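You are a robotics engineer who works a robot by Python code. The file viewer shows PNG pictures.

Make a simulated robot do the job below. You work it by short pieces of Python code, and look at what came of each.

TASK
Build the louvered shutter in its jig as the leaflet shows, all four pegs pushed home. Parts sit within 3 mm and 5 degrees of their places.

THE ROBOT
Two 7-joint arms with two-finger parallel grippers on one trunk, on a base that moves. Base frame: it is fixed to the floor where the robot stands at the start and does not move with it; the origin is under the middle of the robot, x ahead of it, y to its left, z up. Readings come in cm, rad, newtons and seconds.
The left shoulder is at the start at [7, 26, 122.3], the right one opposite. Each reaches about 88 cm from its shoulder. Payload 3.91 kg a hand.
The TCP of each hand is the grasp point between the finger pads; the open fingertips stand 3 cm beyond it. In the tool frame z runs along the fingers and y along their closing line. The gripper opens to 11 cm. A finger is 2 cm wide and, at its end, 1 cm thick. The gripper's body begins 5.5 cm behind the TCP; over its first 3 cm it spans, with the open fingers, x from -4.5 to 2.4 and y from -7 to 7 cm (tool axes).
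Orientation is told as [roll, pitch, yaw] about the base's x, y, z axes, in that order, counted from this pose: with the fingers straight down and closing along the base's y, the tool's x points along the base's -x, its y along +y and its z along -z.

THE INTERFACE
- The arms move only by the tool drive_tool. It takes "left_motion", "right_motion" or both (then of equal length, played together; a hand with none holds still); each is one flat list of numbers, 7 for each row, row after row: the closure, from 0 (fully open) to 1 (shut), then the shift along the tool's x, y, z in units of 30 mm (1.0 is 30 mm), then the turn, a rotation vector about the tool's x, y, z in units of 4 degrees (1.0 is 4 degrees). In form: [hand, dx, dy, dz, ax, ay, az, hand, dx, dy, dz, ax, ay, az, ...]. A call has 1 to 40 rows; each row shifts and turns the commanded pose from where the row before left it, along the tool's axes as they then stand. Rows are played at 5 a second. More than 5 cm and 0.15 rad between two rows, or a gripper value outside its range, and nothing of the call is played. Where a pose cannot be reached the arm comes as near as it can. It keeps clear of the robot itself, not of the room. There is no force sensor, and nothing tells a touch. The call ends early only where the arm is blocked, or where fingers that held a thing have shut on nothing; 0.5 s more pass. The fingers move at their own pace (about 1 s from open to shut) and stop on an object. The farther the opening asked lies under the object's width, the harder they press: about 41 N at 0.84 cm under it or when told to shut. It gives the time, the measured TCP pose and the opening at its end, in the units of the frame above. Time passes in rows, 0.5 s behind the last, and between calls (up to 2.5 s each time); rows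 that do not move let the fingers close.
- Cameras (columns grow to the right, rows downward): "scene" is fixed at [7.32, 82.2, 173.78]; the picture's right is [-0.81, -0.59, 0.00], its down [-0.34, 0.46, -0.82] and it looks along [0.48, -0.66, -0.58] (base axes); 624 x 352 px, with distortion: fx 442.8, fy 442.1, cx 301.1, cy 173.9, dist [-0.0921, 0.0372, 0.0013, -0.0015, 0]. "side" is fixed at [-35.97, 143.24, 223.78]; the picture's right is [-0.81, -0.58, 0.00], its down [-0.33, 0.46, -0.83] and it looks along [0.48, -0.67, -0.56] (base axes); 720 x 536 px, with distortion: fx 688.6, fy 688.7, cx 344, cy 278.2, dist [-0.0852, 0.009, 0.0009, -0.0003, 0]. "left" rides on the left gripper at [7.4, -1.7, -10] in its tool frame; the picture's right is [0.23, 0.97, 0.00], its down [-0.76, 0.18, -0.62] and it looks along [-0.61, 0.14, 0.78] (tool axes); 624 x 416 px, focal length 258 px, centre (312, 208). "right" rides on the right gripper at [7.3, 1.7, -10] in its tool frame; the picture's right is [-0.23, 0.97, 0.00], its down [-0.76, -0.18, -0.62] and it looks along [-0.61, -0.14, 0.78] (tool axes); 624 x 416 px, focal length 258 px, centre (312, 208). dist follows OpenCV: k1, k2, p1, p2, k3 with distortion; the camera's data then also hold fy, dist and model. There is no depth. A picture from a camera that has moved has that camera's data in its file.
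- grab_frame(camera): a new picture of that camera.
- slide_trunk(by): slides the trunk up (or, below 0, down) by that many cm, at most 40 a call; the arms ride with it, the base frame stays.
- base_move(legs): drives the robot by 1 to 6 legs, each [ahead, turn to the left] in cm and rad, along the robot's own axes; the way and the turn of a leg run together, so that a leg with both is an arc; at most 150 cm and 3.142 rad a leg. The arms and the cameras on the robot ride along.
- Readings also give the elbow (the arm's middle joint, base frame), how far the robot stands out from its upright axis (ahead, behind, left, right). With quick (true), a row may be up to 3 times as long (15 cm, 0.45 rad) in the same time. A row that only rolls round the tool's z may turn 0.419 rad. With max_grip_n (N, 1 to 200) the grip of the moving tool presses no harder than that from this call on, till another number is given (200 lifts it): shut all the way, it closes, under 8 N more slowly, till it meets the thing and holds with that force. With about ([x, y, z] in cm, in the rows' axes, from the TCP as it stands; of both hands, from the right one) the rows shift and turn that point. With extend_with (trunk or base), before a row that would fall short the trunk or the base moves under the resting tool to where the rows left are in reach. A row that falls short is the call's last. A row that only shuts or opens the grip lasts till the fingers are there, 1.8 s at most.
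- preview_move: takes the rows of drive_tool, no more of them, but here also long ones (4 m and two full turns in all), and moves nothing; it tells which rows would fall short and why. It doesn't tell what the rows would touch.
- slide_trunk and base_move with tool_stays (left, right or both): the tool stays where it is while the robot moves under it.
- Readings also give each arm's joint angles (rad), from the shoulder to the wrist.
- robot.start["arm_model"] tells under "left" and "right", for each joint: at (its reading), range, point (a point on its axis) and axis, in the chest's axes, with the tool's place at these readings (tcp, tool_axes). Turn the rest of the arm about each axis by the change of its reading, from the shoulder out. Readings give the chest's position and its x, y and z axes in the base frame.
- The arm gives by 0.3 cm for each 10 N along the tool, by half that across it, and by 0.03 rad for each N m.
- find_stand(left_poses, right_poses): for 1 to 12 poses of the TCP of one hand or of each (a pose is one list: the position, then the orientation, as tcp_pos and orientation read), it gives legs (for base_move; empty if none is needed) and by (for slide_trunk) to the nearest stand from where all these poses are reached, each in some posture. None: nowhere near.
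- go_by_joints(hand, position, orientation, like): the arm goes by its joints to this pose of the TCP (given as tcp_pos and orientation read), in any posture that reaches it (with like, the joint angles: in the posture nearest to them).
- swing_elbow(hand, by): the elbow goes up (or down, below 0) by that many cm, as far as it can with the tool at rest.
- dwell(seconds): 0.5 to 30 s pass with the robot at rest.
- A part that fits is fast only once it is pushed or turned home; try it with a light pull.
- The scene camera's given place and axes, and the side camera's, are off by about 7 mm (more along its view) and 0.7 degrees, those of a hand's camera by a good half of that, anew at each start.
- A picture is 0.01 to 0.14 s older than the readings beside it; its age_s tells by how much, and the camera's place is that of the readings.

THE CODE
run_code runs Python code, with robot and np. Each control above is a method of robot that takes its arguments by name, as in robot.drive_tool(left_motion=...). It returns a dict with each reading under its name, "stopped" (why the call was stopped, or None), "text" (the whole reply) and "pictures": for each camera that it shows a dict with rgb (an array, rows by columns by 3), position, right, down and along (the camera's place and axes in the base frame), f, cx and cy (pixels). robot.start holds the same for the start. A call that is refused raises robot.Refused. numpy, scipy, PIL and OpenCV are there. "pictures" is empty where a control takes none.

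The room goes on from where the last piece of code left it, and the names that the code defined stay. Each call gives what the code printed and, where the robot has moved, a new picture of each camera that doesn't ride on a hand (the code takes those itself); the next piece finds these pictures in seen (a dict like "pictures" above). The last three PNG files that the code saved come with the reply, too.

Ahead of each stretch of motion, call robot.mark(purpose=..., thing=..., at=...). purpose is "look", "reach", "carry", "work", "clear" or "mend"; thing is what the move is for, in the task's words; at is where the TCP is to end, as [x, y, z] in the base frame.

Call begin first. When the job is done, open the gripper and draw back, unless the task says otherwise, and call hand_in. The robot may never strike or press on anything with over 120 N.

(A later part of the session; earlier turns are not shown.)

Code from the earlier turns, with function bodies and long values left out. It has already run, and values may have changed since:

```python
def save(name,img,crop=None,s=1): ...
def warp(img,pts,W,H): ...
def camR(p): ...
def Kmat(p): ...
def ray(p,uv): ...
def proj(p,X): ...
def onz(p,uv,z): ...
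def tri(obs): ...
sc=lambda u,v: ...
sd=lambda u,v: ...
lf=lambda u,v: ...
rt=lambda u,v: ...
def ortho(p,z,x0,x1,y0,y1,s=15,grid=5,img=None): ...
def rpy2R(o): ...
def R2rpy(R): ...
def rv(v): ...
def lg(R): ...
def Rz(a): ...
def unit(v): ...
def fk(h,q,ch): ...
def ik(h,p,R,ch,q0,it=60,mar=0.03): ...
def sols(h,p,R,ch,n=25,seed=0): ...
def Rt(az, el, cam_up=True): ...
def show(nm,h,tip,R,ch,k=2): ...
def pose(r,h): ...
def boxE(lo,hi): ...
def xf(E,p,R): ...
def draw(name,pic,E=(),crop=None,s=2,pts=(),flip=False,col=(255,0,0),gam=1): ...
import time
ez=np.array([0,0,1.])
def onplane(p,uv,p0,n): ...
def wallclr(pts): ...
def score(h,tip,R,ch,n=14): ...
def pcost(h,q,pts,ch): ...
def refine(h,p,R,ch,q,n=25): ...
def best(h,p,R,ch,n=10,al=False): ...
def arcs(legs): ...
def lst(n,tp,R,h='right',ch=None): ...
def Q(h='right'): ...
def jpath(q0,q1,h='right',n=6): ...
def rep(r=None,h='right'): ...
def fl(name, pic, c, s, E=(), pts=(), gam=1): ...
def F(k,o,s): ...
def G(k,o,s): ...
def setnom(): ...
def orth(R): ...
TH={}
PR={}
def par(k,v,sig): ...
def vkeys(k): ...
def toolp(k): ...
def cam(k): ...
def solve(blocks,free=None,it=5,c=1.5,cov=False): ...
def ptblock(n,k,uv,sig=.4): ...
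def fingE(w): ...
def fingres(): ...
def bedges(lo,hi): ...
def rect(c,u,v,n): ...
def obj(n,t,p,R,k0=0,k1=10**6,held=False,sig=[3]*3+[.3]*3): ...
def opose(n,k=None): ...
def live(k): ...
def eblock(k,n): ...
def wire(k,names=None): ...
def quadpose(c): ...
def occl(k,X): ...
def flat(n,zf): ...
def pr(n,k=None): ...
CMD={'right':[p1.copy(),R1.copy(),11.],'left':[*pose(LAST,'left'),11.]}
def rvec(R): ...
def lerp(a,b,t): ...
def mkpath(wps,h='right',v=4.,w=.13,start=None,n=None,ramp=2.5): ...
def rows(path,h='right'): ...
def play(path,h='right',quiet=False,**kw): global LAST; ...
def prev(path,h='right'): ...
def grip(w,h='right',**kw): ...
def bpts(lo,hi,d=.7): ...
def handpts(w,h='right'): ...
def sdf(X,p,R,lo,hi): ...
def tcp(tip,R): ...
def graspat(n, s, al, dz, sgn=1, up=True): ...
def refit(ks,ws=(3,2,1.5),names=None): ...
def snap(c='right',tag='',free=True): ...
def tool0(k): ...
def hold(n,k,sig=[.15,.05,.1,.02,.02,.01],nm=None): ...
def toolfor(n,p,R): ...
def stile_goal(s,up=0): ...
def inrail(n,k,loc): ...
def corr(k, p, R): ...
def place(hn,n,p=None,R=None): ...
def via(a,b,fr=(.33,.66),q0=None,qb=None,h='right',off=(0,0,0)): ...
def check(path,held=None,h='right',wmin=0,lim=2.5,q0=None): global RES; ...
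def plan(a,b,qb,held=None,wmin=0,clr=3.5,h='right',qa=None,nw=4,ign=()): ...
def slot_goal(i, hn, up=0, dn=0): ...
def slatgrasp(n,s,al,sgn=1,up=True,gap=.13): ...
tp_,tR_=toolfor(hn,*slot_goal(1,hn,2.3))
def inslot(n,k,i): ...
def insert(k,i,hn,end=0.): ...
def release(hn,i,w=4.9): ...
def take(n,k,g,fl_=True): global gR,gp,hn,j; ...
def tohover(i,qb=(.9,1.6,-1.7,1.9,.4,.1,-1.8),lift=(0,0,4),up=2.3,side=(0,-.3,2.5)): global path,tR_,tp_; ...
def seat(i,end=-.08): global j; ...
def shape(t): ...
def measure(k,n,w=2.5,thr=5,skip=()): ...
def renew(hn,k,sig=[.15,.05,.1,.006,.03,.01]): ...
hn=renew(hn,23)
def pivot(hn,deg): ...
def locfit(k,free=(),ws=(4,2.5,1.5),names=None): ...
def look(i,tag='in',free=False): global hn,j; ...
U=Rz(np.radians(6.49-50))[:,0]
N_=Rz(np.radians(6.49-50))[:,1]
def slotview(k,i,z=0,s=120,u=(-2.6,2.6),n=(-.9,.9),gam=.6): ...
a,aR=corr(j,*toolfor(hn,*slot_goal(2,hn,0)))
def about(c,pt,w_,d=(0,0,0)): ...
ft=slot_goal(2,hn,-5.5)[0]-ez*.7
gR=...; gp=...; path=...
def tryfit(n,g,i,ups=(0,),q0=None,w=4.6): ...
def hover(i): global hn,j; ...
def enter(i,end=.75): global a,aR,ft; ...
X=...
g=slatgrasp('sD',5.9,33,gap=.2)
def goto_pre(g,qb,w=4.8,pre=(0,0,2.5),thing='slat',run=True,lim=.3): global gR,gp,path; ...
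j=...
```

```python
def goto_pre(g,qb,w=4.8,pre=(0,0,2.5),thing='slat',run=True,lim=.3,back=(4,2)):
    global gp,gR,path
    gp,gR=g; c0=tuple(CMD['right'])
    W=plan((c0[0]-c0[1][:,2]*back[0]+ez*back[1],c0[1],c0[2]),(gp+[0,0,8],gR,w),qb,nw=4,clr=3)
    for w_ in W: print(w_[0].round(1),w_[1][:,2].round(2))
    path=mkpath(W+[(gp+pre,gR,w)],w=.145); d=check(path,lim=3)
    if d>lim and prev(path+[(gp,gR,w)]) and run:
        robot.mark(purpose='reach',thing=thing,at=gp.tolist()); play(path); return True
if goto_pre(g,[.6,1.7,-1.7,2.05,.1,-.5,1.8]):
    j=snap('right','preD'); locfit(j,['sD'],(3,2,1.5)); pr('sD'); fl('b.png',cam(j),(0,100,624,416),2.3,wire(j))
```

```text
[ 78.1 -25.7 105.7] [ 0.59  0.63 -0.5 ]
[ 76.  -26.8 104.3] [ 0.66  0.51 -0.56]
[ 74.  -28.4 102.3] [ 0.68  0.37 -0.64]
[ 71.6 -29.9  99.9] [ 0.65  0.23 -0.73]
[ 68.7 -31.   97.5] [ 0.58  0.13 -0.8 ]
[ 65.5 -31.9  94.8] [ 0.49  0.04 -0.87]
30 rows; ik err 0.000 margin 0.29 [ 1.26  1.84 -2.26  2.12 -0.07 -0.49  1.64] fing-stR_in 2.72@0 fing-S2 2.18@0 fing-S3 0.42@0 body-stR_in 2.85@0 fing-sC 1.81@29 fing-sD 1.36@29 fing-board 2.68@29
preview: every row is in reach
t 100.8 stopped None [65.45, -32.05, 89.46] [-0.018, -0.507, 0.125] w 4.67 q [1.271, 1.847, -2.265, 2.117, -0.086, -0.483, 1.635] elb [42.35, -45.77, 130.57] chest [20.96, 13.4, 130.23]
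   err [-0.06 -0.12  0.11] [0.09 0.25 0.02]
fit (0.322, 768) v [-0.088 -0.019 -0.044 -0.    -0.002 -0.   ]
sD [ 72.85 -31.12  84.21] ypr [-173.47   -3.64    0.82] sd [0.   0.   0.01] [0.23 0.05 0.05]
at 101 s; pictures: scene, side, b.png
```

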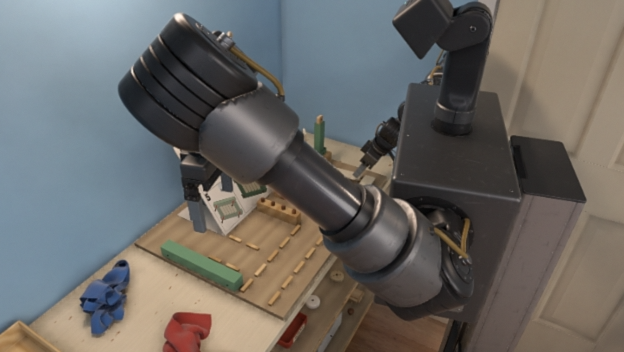

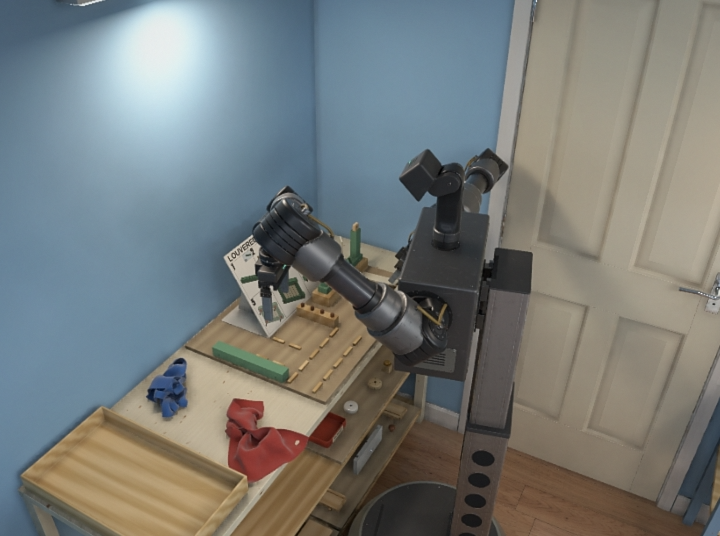

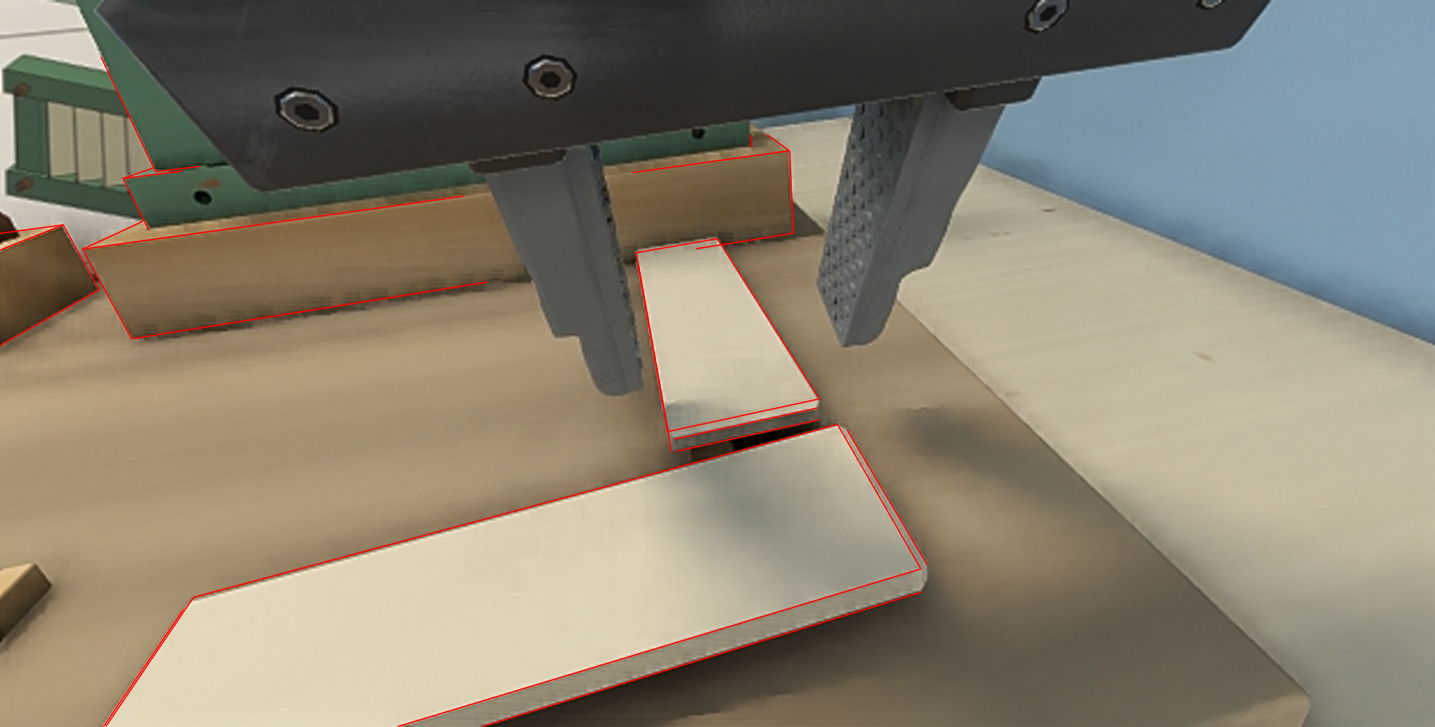

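```python
take('sD',j,slatgrasp('sD',5.9,33,gap=.2)); tohover(4,qb=(1.2,1.77,-1.8,1.81,-.03,.33,-1.87),lift=(-1.5,0,5),side=(-.4,.4,3))
```

```text
5 rows; ik err 0.000 margin 0.18 [ 1.27  1.76 -2.39  2.06  0.05 -0.49  1.63] fing-sD 0.43@4 fing-sC 0.69@4 fing-board 0.20@4
t 102.3 stopped None [65.52, -32.0, 86.99] [-0.016, -0.514, 0.12] w 4.67 q [1.075, 1.726, -2.25, 2.054, 0.12, -0.487, 1.649] elb [46.69, -44.99, 130.61] chest [20.94, 13.43, 130.35]
   err [-0.09 -0.15  0.13] [ 0.04 -0.06 -0.13]
t 103.2 stopped None [65.52, -31.98, 86.97] [-0.016, -0.514, 0.12] w 3.66 q [1.075, 1.724, -2.25, 2.054, 0.12, -0.487, 1.649] elb [46.75, -44.91, 130.6] chest [20.94, 13.43, 130.34]
   err [-0.09 -0.13  0.11] [ 0.04 -0.06 -0.13]
fit (0.482, 358) v [-0.04   0.037 -0.026 -0.    -0.002 -0.001]
[-5.037  0.     5.869  0.     0.     0.   ] [-5.07   0.049  5.831 -0.006  0.003 -0.001] [0.055 0.025 0.076 0.004 0.002 0.004]
[ 64.1 -31.8  91.9] [ 0.49  0.04 -0.87]
[ 65.6 -31.4  96.1] [ 0.58  0.13 -0.81]
[ 69.8 -30.3  99.5] [ 0.65  0.24 -0.73]
[ 74.3 -28.7 103.1] [ 0.67  0.37 -0.64]
[ 77.4 -27.2 106.3] [ 0.65  0.5  -0.58]
[ 80.9 -25.7 108.1] [ 0.57  0.61 -0.54]
31 rows; ik err 0.000 margin 0.29 [ 1.    1.8  -1.6   1.83 -0.02  0.34 -1.83] fing-board 1.20@0 fing-sC 0.80@0 held-board 1.02@0 held-sC 0.83@0 held-jig 0.50@0 held-S3 1.51@29 fing-S3 1.87@30 held-rail 0.74@30 fing-stR_in 1.86@30
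preview: every row is in reach
at 103 s; pictures: scene, side, a.png
```

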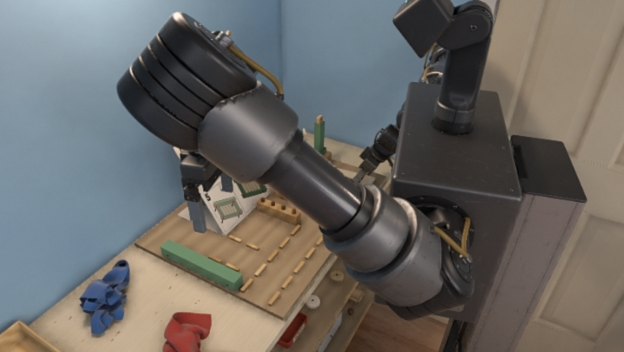

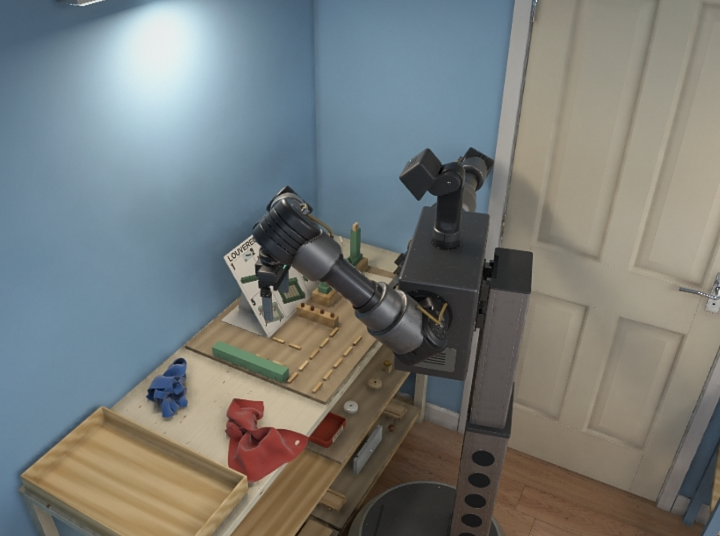

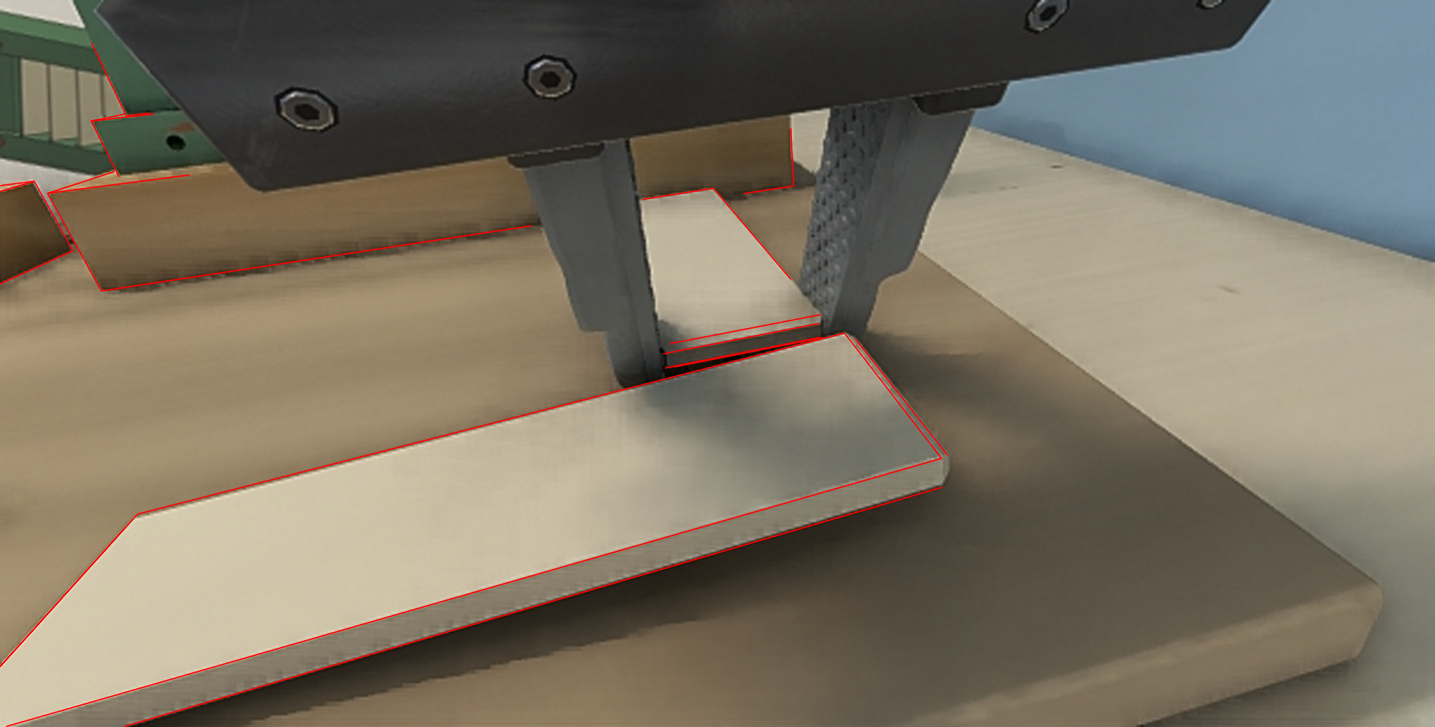

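```python
hover(4);
```

```text
t 109.9 stopped None [81.31, -26.21, 105.16] [-0.004, 0.999, -2.332] w 3.66 q [0.944, 1.803, -1.569, 1.838, 0.005, 0.337, -1.822] elb [46.0, -45.16, 133.37] chest [21.04, 13.43, 130.27]
   err [-0.02 -0.11  0.03] [ 0.17  0.04 -0.27]
fit (0.331, 485) v [-0.018  0.011 -0.008  0.002 -0.002 -0.001]
[-5.07   0.049  5.831  0.     0.     0.   ] [-5.067  0.051  5.799 -0.002  0.002  0.001]
sD_hx foot u,n,z [ 0.01 -0.02  0.85] head [ 0.01 -0.04 14.85] yaw -0.3
at 110 s; pictures: scene, side, a.png
```

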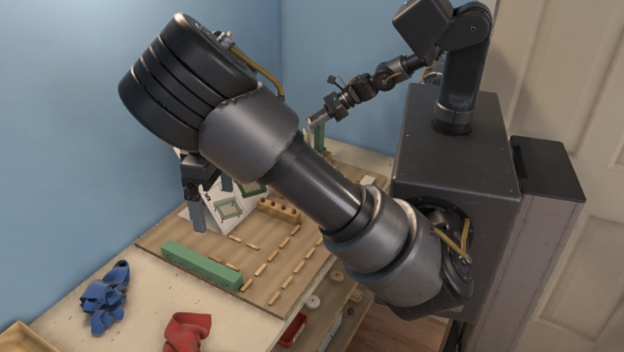

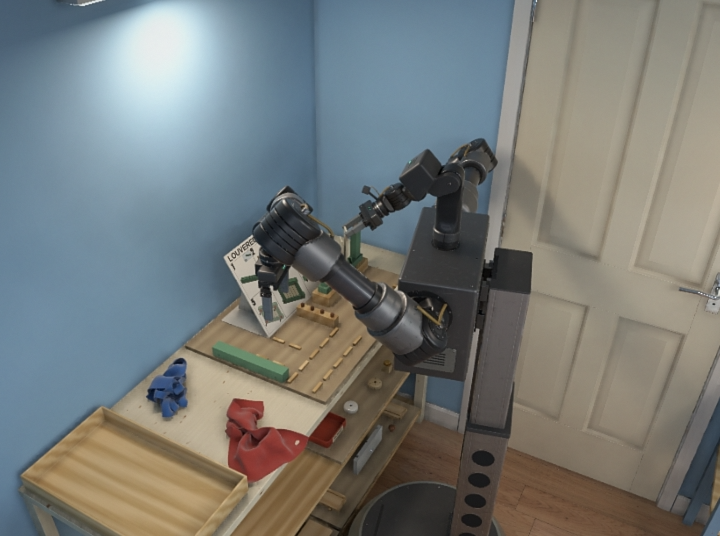

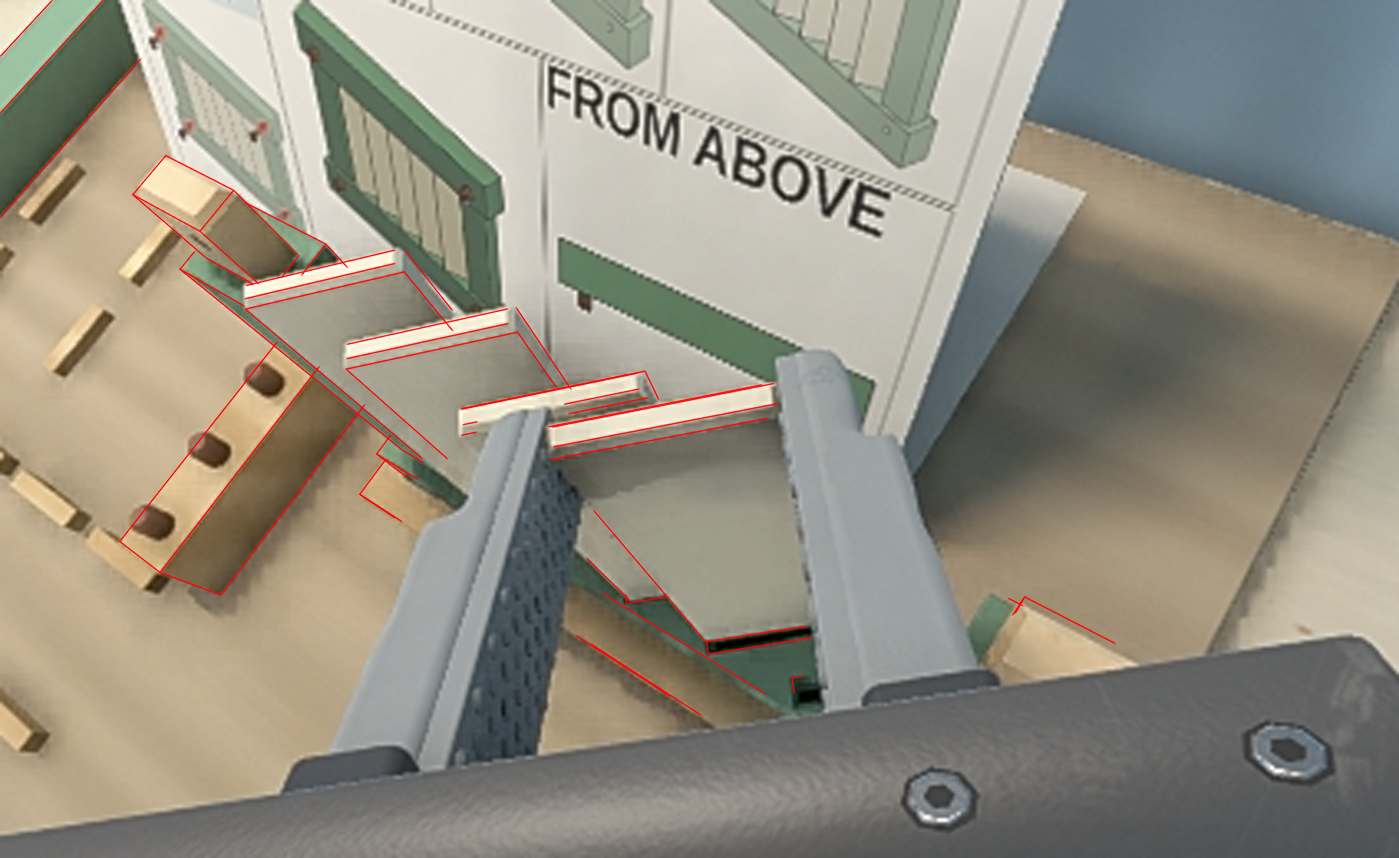

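```python
X=enter(4)
if X[0,2]<-.5:
    play(mkpath([(a-ez*.12,aR)],v=.45)); X=look(4)
    if X[0,2]<-1.33: j=release(hn,4,4.35)
```

```text
11 rows; ik err 0.000 margin 0.68 [ 0.93  1.77 -1.6   1.81  0.04  0.34 -1.84] fing-stR_in 0.84@10 fing-S3 0.97@9
t 112.6 stopped None [81.41, -26.13, 103.57] [0.0, 0.99, -2.32] w 3.66 q [0.927, 1.775, -1.593, 1.813, 0.035, 0.335, -1.838] elb [46.88, -44.85, 133.23] chest [21.0, 13.43, 130.26]
   err [ 0.05 -0.07  0.03] [-0.2   0.21  0.04]
fit (0.394, 563) v [-0.043 -0.022 -0.056 -0.    -0.001  0.   ]
sD_hxx foot u,n,z [ 0.06 -0.1  -0.77] head [ 0.03 -0.01 13.23] yaw 0.1
hand off u,n,z [ 0.04 -0.04 -0.  ]
t 113.8 stopped None [81.32, -26.19, 102.81] [0.0, 0.995, -2.322] w 3.66 q [0.92, 1.763, -1.614, 1.799, 0.065, 0.339, -1.84] elb [47.42, -44.52, 132.57] chest [20.88, 13.49, 130.22]
   err [-0.05 -0.13  0.14] [ 0.    0.01 -0.18]
fit (0.413, 567) v [-0.043 -0.024  0.049 -0.    -0.001  0.002]
sD_hxxx foot u,n,z [ 0.06 -0.1  -1.35] head [ 0.03 -0.09 12.65] yaw 0.1
hand off u,n,z [ 0.04 -0.11  0.27]
t 114.6 stopped None [81.18, -26.16, 102.61] [-0.002, 0.993, -2.321] w 4.37 q [0.918, 1.763, -1.618, 1.801, 0.068, 0.337, -1.841] elb [47.26, -44.5, 132.81] chest [20.92, 13.47, 130.21]
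   err [-0.19 -0.1  -0.06] [-0.04  0.14 -0.03]
fit (0.374, 610) v [-0.018 -0.02   0.047  0.    -0.003 -0.001]
S4 foot u,n,z [ 0.08 -0.16 -1.44] head [-0.01 -0.09 12.56] yaw -0.4
at 115 s; pictures: scene, side, a.png, b.png
```

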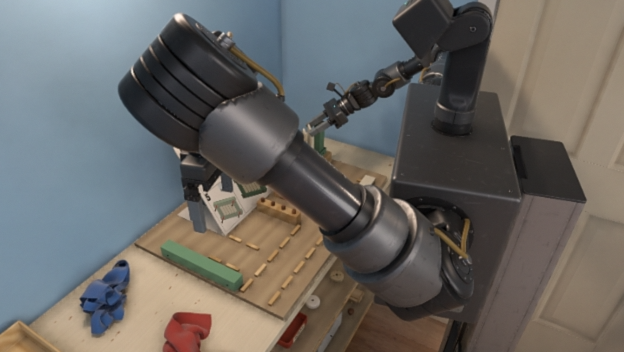

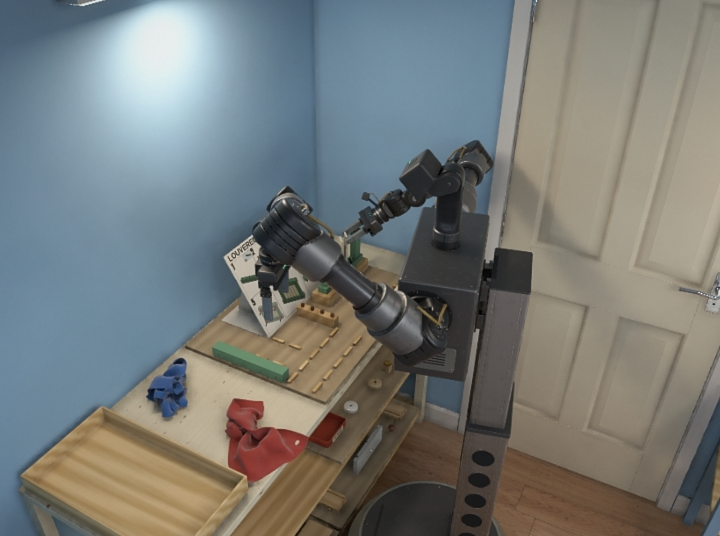

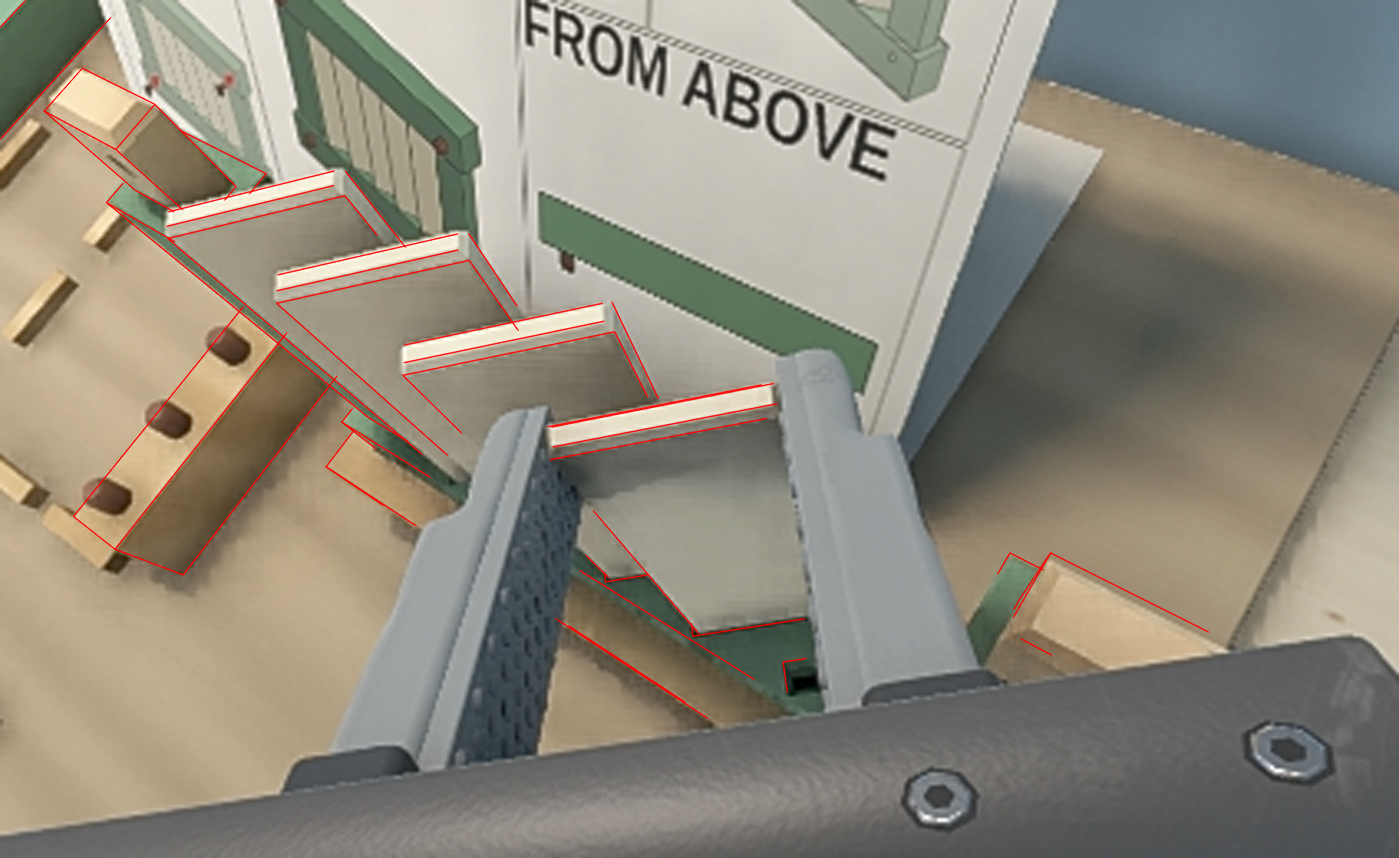

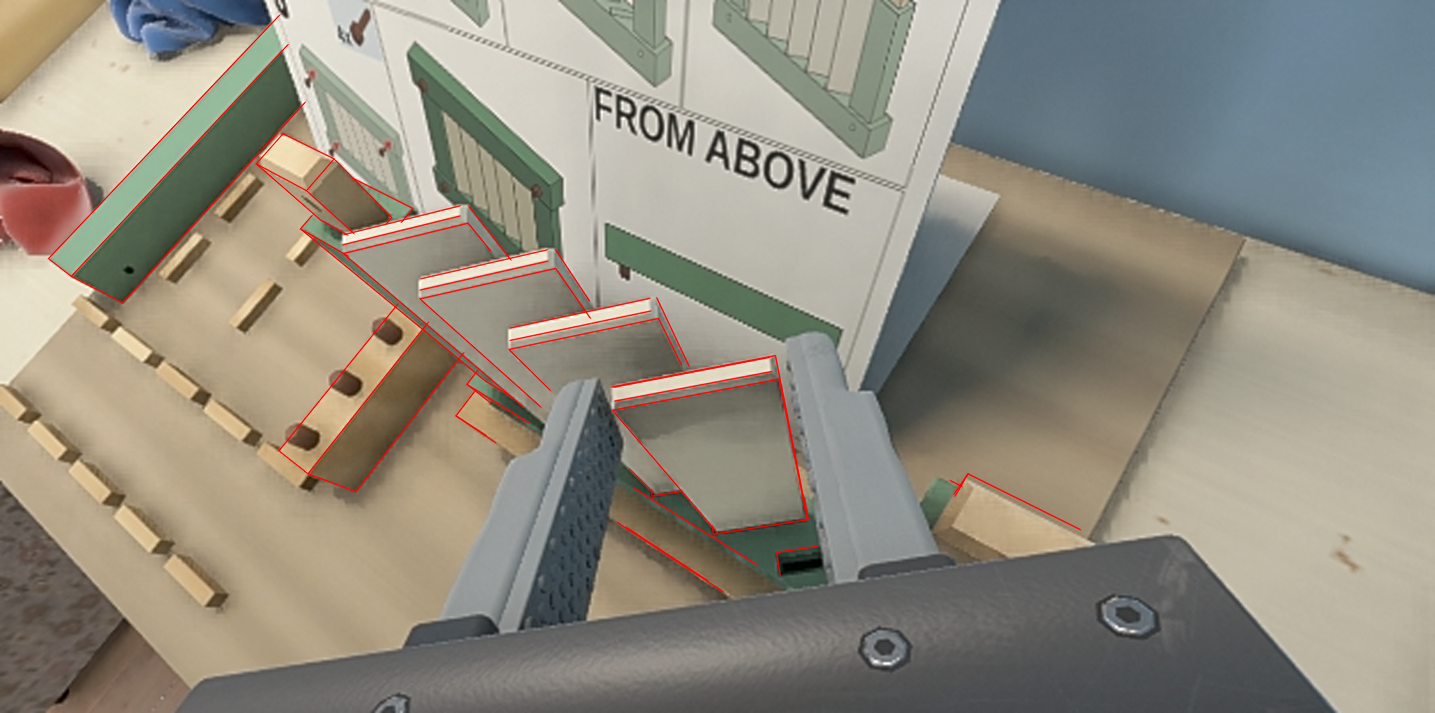

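```python
t=time.time(); refit([],(1,1)); print(time.time()-t); pr('sC'); print(TH['zb'],TH['he_right'],TH['fing'])
for i in(1,2,3,4): inslot('S%d'%i,j,i)
for n in('stL_in','stR_in'): print(inrail(n,j,[[-5.5,0,0],[7.8,0,0]])[0])
for al,s_ in((36,6.6),(36,6.75),(36,6.9),(38,6.75)):
    g=slatgrasp('sC',s_,al,gap=.04); p,R=opose('sC'); print(al,s_,[((g[0]+g[1]@[x,0,2.93]-p)@R).round(2) for x in(1,-1)])
    tryfit('sC',g,5,(.7,.85),q0=np.array([1.,1.7,-2.,1.4,-.2,.6,.3]),w=4.3)
```

```text
(0.257, 18540)
3.1971609592437744
sC [ 62.39 -27.31  84.37] ypr [-83.62  -4.28   0.14] sd [0.02 0.01 0.02] [0.12 0.07 0.05]
[83.554] [-0.239  0.317  0.332 -0.002  0.004 -0.007] [0.961 5.542 2.875]
S1 foot u,n,z [-0.   -0.   -1.54] head [ 0.02 -0.01 12.46] yaw -0.0
S2 foot u,n,z [-0.04  0.01 -1.54] head [-0.02 -0.02 12.46] yaw -0.1
S3 foot u,n,z [-0.02 -0.04 -1.54] head [-0.01 -0.04 12.46] yaw -0.3
S4 foot u,n,z [ 0.09 -0.16 -1.44] head [ 0.04 -0.12 12.56] yaw -0.4
[[ 0.05  10.489 -0.019]
 [-0.001 10.465 13.281]]
[[  0.015 -10.538  -0.109]
 [ -0.002 -10.545  13.191]]
36 6.6 [array([ 7.45, -0.  , -1.27]), array([ 5.83,  0.  , -0.1 ])]
sC pick 1 rows; ik err 0.000 margin 0.65 [ 0.93  1.65 -1.92  1.53 -0.47  0.63  0.21] fing-board 0.09@0 fing-sC 0.45@0 body-wallR 2.38@0 arm-wallR 2.36@0
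   slot 5 0.7 2 rows; ik err 0.000 margin 0.77 [ 0.93  1.79 -1.53  1.74 -0.07  0.41 -1.84] fing-stR_in 0.05@0 fing-S4 0.97@1
   slot 5 0.85 2 rows; ik err 0.000 margin 0.77 [ 0.93  1.8  -1.53  1.74 -0.08  0.41 -1.84] fing-stR_in 0.20@0 fing-S4 1.07@1
36 6.75 [array([ 7.6 ,  0.  , -1.28]), array([ 5.98,  0.  , -0.11])]
sC pick 1 rows; ik err 0.000 margin 0.65 [ 0.93  1.65 -1.92  1.52 -0.47  0.63  0.2 ] fing-board 0.09@0 fing-sC 0.45@0 body-wallR 2.23@0 arm-wallR 2.24@0
   slot 5 0.7 2 rows; ik err 0.000 margin 0.77 [ 0.93  1.8  -1.53  1.74 -0.08  0.41 -1.84] fing-stR_in 0.20@0 fing-S4 1.06@1
   slot 5 0.85 2 rows; ik err 0.000 margin 0.77 [ 0.93  1.8  -1.52  1.75 -0.08  0.41 -1.84] fing-stR_in 0.28@0 fing-S4 1.13@0
36 6.9 [array([ 7.75, -0.  , -1.29]), array([ 6.13,  0.  , -0.12])]
sC pick 1 rows; ik err 0.000 margin 0.65 [ 0.93  1.65 -1.92  1.52 -0.47  0.64  0.2 ] fing-board 0.09@0 fing-sC 0.45@0 body-wallR 2.08@0 arm-wallR 2.13@0
   slot 5 0.7 2 rows; ik err 0.000 margin 0.77 [ 0.93  1.8  -1.52  1.75 -0.08  0.41 -1.84] fing-stR_in 0.29@0 fing-S4 1.12@0
   slot 5 0.85 2 rows; ik err 0.000 margin 0.77 [ 0.93  1.8  -1.52  1.75 -0.09  0.41 -1.84] fing-stR_in 0.32@0 fing-S4 1.21@0
38 6.75 [array([ 7.58,  0.  , -1.28]), array([ 6.01,  0.  , -0.05])]
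sC pick 1 rows; ik err 0.000 margin 0.63 [ 0.93  1.64 -1.94  1.49 -0.45  0.69  0.2 ] fing-board 0.09@0 fing-sC 0.45@0 body-wallR 1.56@0 arm-wallR 1.75@0
   slot 5 0.7 2 rows; ik err 0.000 margin 0.76 [ 0.93  1.8  -1.49  1.75 -0.15  0.39 -1.84] fing-stR_in 0.26@0 fing-S4 1.06@0
   slot 5 0.85 2 rows; ik err 0.000 margin 0.76 [ 0.93  1.8  -1.49  1.75 -0.15  0.39 -1.84] fing-stR_in 0.26@0 fing-S4 1.15@0
at 115 s; pictures: none, as the robot has not moved
```

```python
g=slatgrasp('sC',6.65,36,gap=.04)
if goto_pre(g,[.93,1.7,-1.9,1.6,-.5,.63,.2],lim=.15,back=(2.5,3)):
    j=snap('right','preC'); locfit(j,['sC'],(3,2,1.5)); pr('sC'); fl('b.png',cam(j),(0,100,624,416),2.3,wire(j))
```

```text
[ 79.9 -27.6 107. ] [ 0.57  0.61 -0.54]
[ 75.6 -25.6 106.5] [ 0.47  0.64 -0.6 ]
[ 71.9 -26.1 104.5] [ 0.37  0.63 -0.68]
[ 68.7 -28.1 101.7] [ 0.25  0.6  -0.76]
[ 65.8 -31.1  98.4] [ 0.1   0.57 -0.82]
[ 63.3 -35.5  94.7] [-0.06  0.52 -0.85]
22 rows; ik err 0.000 margin 0.52 [ 0.82  1.71 -1.75  1.58 -0.54  0.63  0.2 ] fing-stR_in 0.60@0 fing-S3 1.54@0 fing-S4 0.19@0 body-wallR 2.33@20 arm-wallR 2.31@20 fing-sC 1.25@21 fing-board 2.59@21
preview: every row is in reach
t 119.4 stopped None [63.48, -35.57, 89.2] [-0.004, -0.556, 1.681] w 4.66 q [0.822, 1.705, -1.758, 1.578, -0.531, 0.632, 0.204] elb [49.17, -44.32, 131.08] chest [20.93, 13.46, 130.26]
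   err [ 0.17 -0.05  0.03] [ 0.14 -0.04 -0.2 ]
fit (0.257, 1031) v [-0.031 -0.02   0.12   0.001  0.003 -0.001]
sC [ 62.39 -27.31  84.37] ypr [-83.59  -4.25   0.07] sd [0. 0. 0.] [0.1  0.04 0.04]
at 119 s; pictures: scene, side, b.png
```

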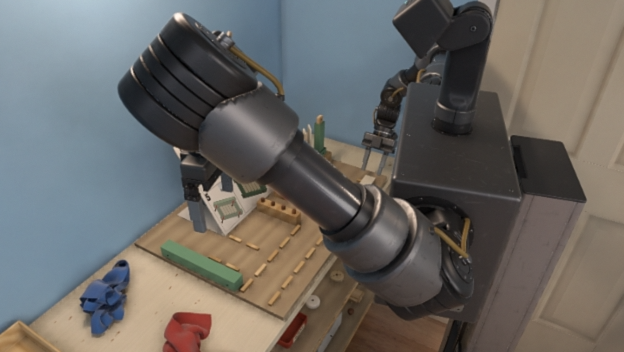

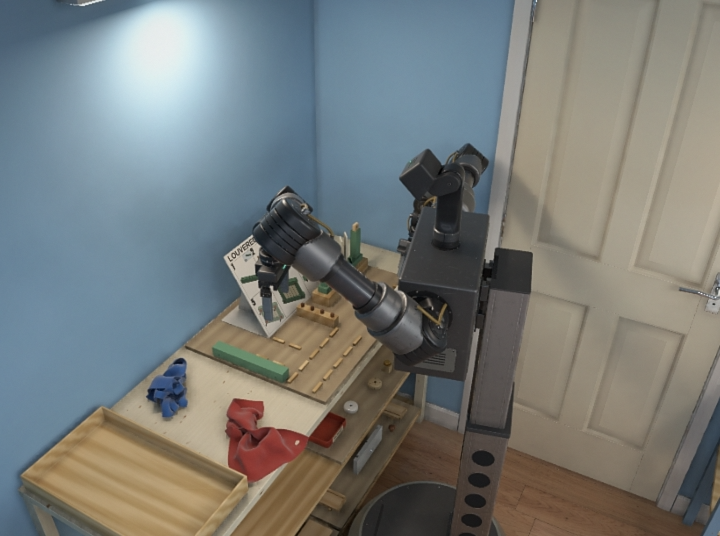

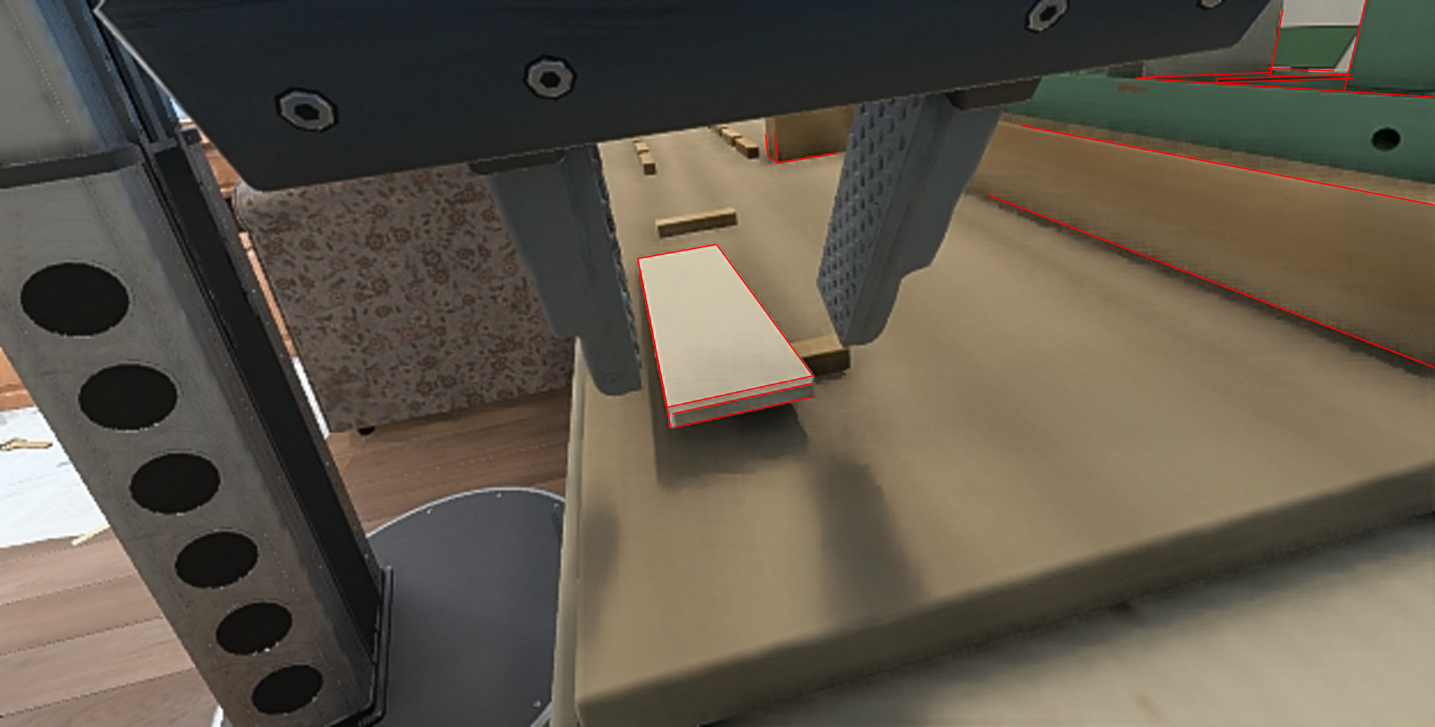

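```python
KC=j
take('sC',j,slatgrasp('sC',6.65,36,gap=.07)); tohover(5,qb=(.93,1.8,-1.53,1.74,-.08,.41,-1.84),lift=(0,0,5),side=(0,.3,3.5))
p,R=opose(hn); print([((np.array([x,0,2.93])-p)@R).round(2) for x in(1,-1)])
```

```text
5 rows; ik err 0.000 margin 0.75 [ 0.8   1.65 -1.81  1.53 -0.45  0.63  0.22] fing-sC 0.46@4 fing-board 0.00@4
t 120.6 stopped None [63.15, -35.52, 86.61] [-0.005, -0.553, 1.68] w 4.66 q [0.794, 1.653, -1.812, 1.534, -0.435, 0.63, 0.225] elb [50.09, -43.76, 129.71] chest [20.91, 13.46, 130.26]
   err [-0.12 -0.07  0.02] [ 0.02 -0.03 -0.46]
t 121.6 stopped None [63.18, -35.54, 86.6] [-0.005, -0.555, 1.692] w 3.67 q [0.794, 1.649, -1.808, 1.527, -0.443, 0.635, 0.215] elb [49.95, -43.76, 129.91] chest [20.9, 13.46, 130.26]
   err [-0.09 -0.09  0.01] [ 0.13 -0.02  0.23]
fit (0.318, 147) v [ 0.004 -0.027  0.02  -0.    -0.    -0.   ]
[-5.804  0.     6.199  0.     0.     0.   ] [-5.705 -0.04   6.133  0.    -0.003 -0.009] [0.059 0.026 0.076 0.004 0.002 0.004]
[ 63.3 -35.5  91.6] [-0.06  0.52 -0.85]
[ 66.8 -33.3  95.3] [ 0.09  0.5  -0.86]
[ 70.4 -32.4  98.9] [ 0.23  0.5  -0.83]
[ 73.4 -31.  103.6] [ 0.35  0.53 -0.77]
[ 76.6 -29.2 107.8] [ 0.46  0.57 -0.68]
[ 82.1 -28.6 109.4] [ 0.56  0.58 -0.59]
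22 rows; ik err 0.000 margin 0.62 [ 0.87  1.82 -1.45  1.77 -0.08  0.4  -1.83] fing-board 1.07@0 body-wallR 2.43@0 held-board 1.11@0 arm-wallR 2.39@0 held-stR_in 0.61@21 held-S4 1.31@20 fing-stR_in 1.16@21 fing-S4 1.74@21 held-rail 0.71@21
preview: every row is in reach
[array([ 7.31,  0.05, -1.36]), array([ 5.69,  0.03, -0.18])]
at 122 s; pictures: scene, side, a.png
```

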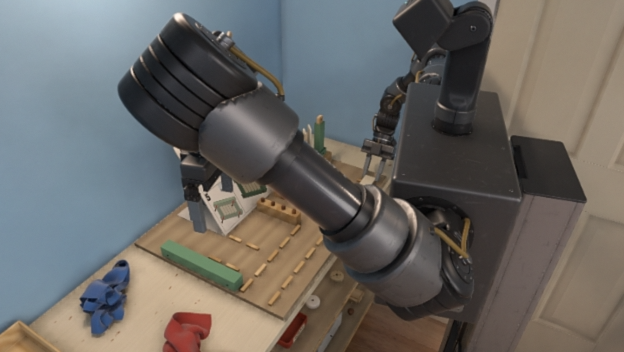

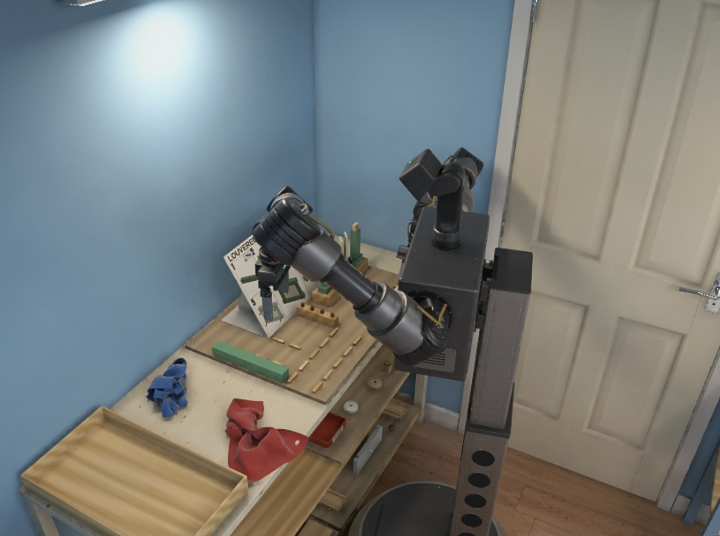

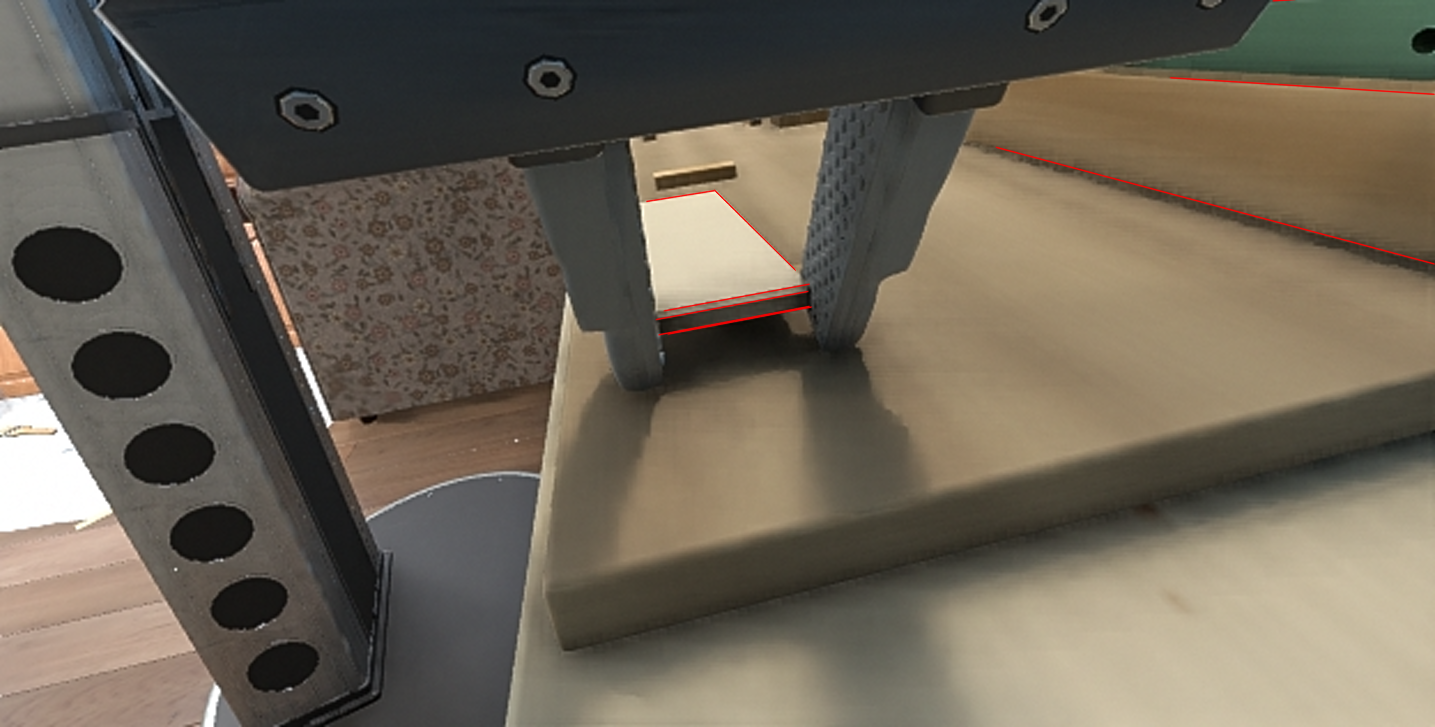

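```python
d=tohover(5,qb=(.93,1.8,-1.53,1.74,-.08,.41,-1.84),lift=(0,0,5),side=-U*6+ez*2.5+N_*.5)
if d and d>.5: hover(5)
```

```text
[ 63.3 -35.5  91.6] [-0.06  0.52 -0.85]
[ 66.5 -33.2  94.4] [ 0.08  0.49 -0.87]
[ 69.6 -31.4  97.7] [ 0.23  0.49 -0.84]
[ 72.6 -29.4 101.1] [ 0.36  0.51 -0.78]
[ 75.5 -27.  104.7] [ 0.47  0.54 -0.7 ]
[ 78.1 -24.4 108.4] [ 0.56  0.58 -0.59]
23 rows; ik err 0.000 margin 0.50 [ 0.9   1.82 -1.47  1.77 -0.1   0.4  -1.83] fing-board 1.04@0 body-wallR 2.43@0 held-board 1.08@0 arm-wallR 2.39@0 held-S4 1.12@20 fing-S4 1.74@22 held-rail 0.71@22 fing-stR_in 1.16@22 held-stR_in 0.61@22
preview: every row is in reach
t 126.7 stopped None [82.09, -28.97, 106.0] [0.015, 0.941, -2.318] w 3.67 q [0.902, 1.815, -1.47, 1.768, -0.101, 0.396, -1.831] elb [46.16, -45.24, 134.32] chest [20.9, 13.48, 130.25]
   err [ 0.01 -0.03  0.06] [ 0.11  0.13 -0.13]
fit (0.258, 496) v [-0.02  -0.009  0.031 -0.     0.    -0.   ]
[-5.705 -0.04   6.133  0.     0.     0.   ] [-5.695 -0.04   6.111 -0.001  0.001 -0.003]
sC_hx foot u,n,z [-0.03 -0.06  0.86] head [ 0.04 -0.03 14.86] yaw -0.1
at 127 s; pictures: scene, side, a.png
```

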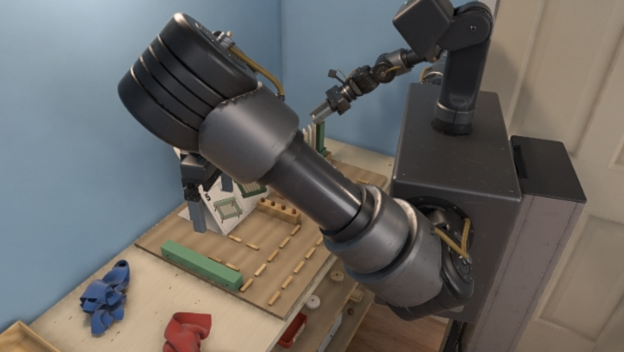

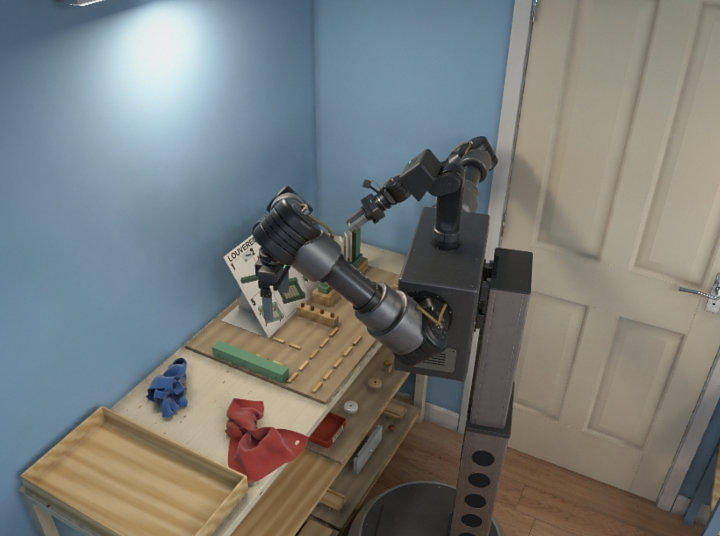

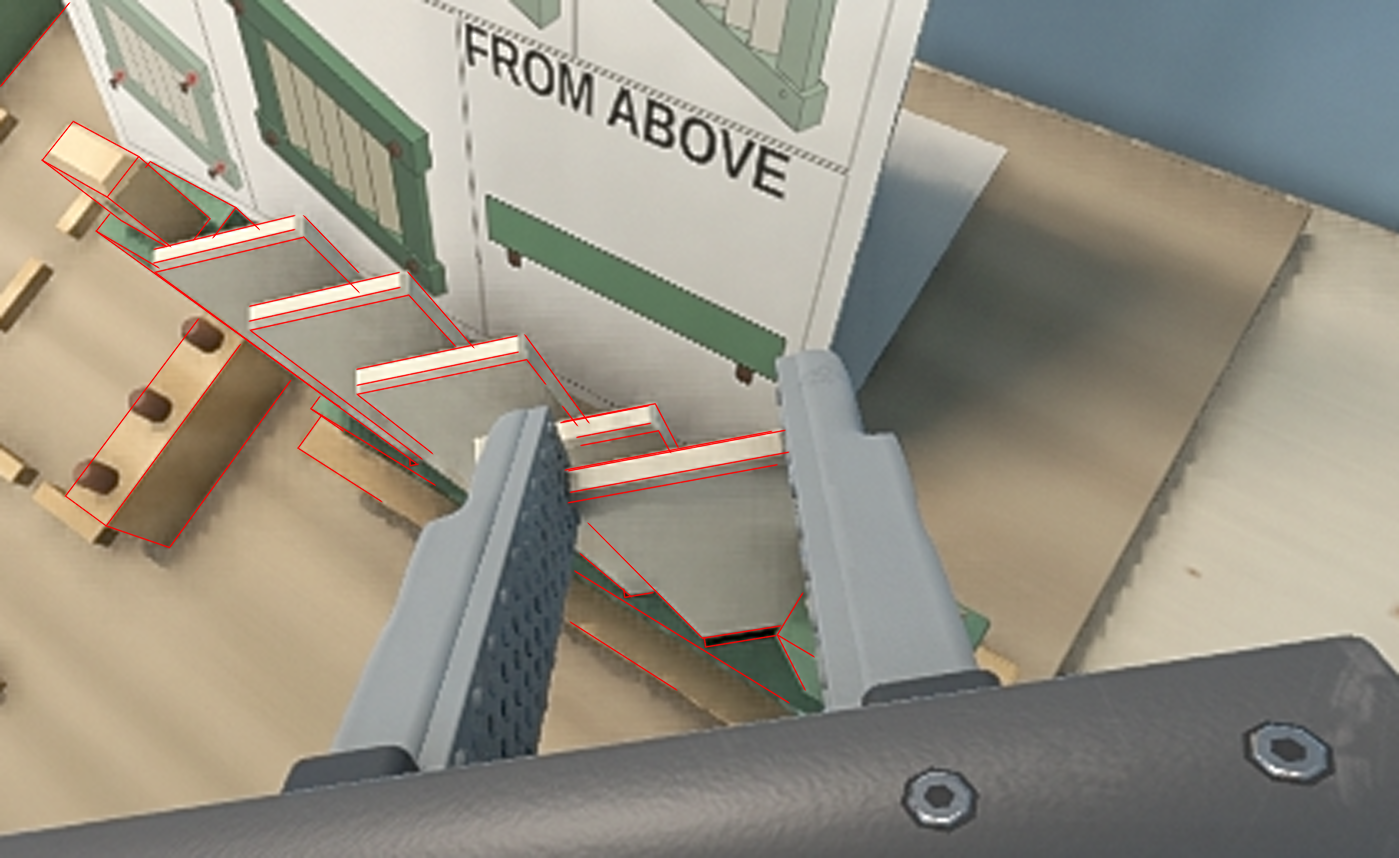

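```python
X=enter(5,.72)
```

```text
11 rows; ik err 0.000 margin 0.75 [ 0.89  1.79 -1.52  1.75 -0.05  0.39 -1.85] fing-stR_in -0.03@9 fing-S4 0.75@10
t 129.3 stopped None [82.01, -28.98, 104.36] [0.027, 0.944, -2.313] w 3.67 q [0.89, 1.794, -1.517, 1.751, -0.038, 0.387, -1.84] elb [46.7, -44.93, 133.7] chest [20.89, 13.49, 130.24]
   err [-0.06 -0.07  0.07] [ 0.03 -0.01 -0.42]
fit (0.316, 546) v [-0.017  0.023  0.093  0.001 -0.001  0.   ]
sC_hxx foot u,n,z [ 0.07 -0.07 -0.67] head [ 0.08 -0.04 13.33] yaw -0.3
hand off u,n,z [ 0.06 -0.06  0.15]
at 129 s; pictures: scene, side, a.png
```

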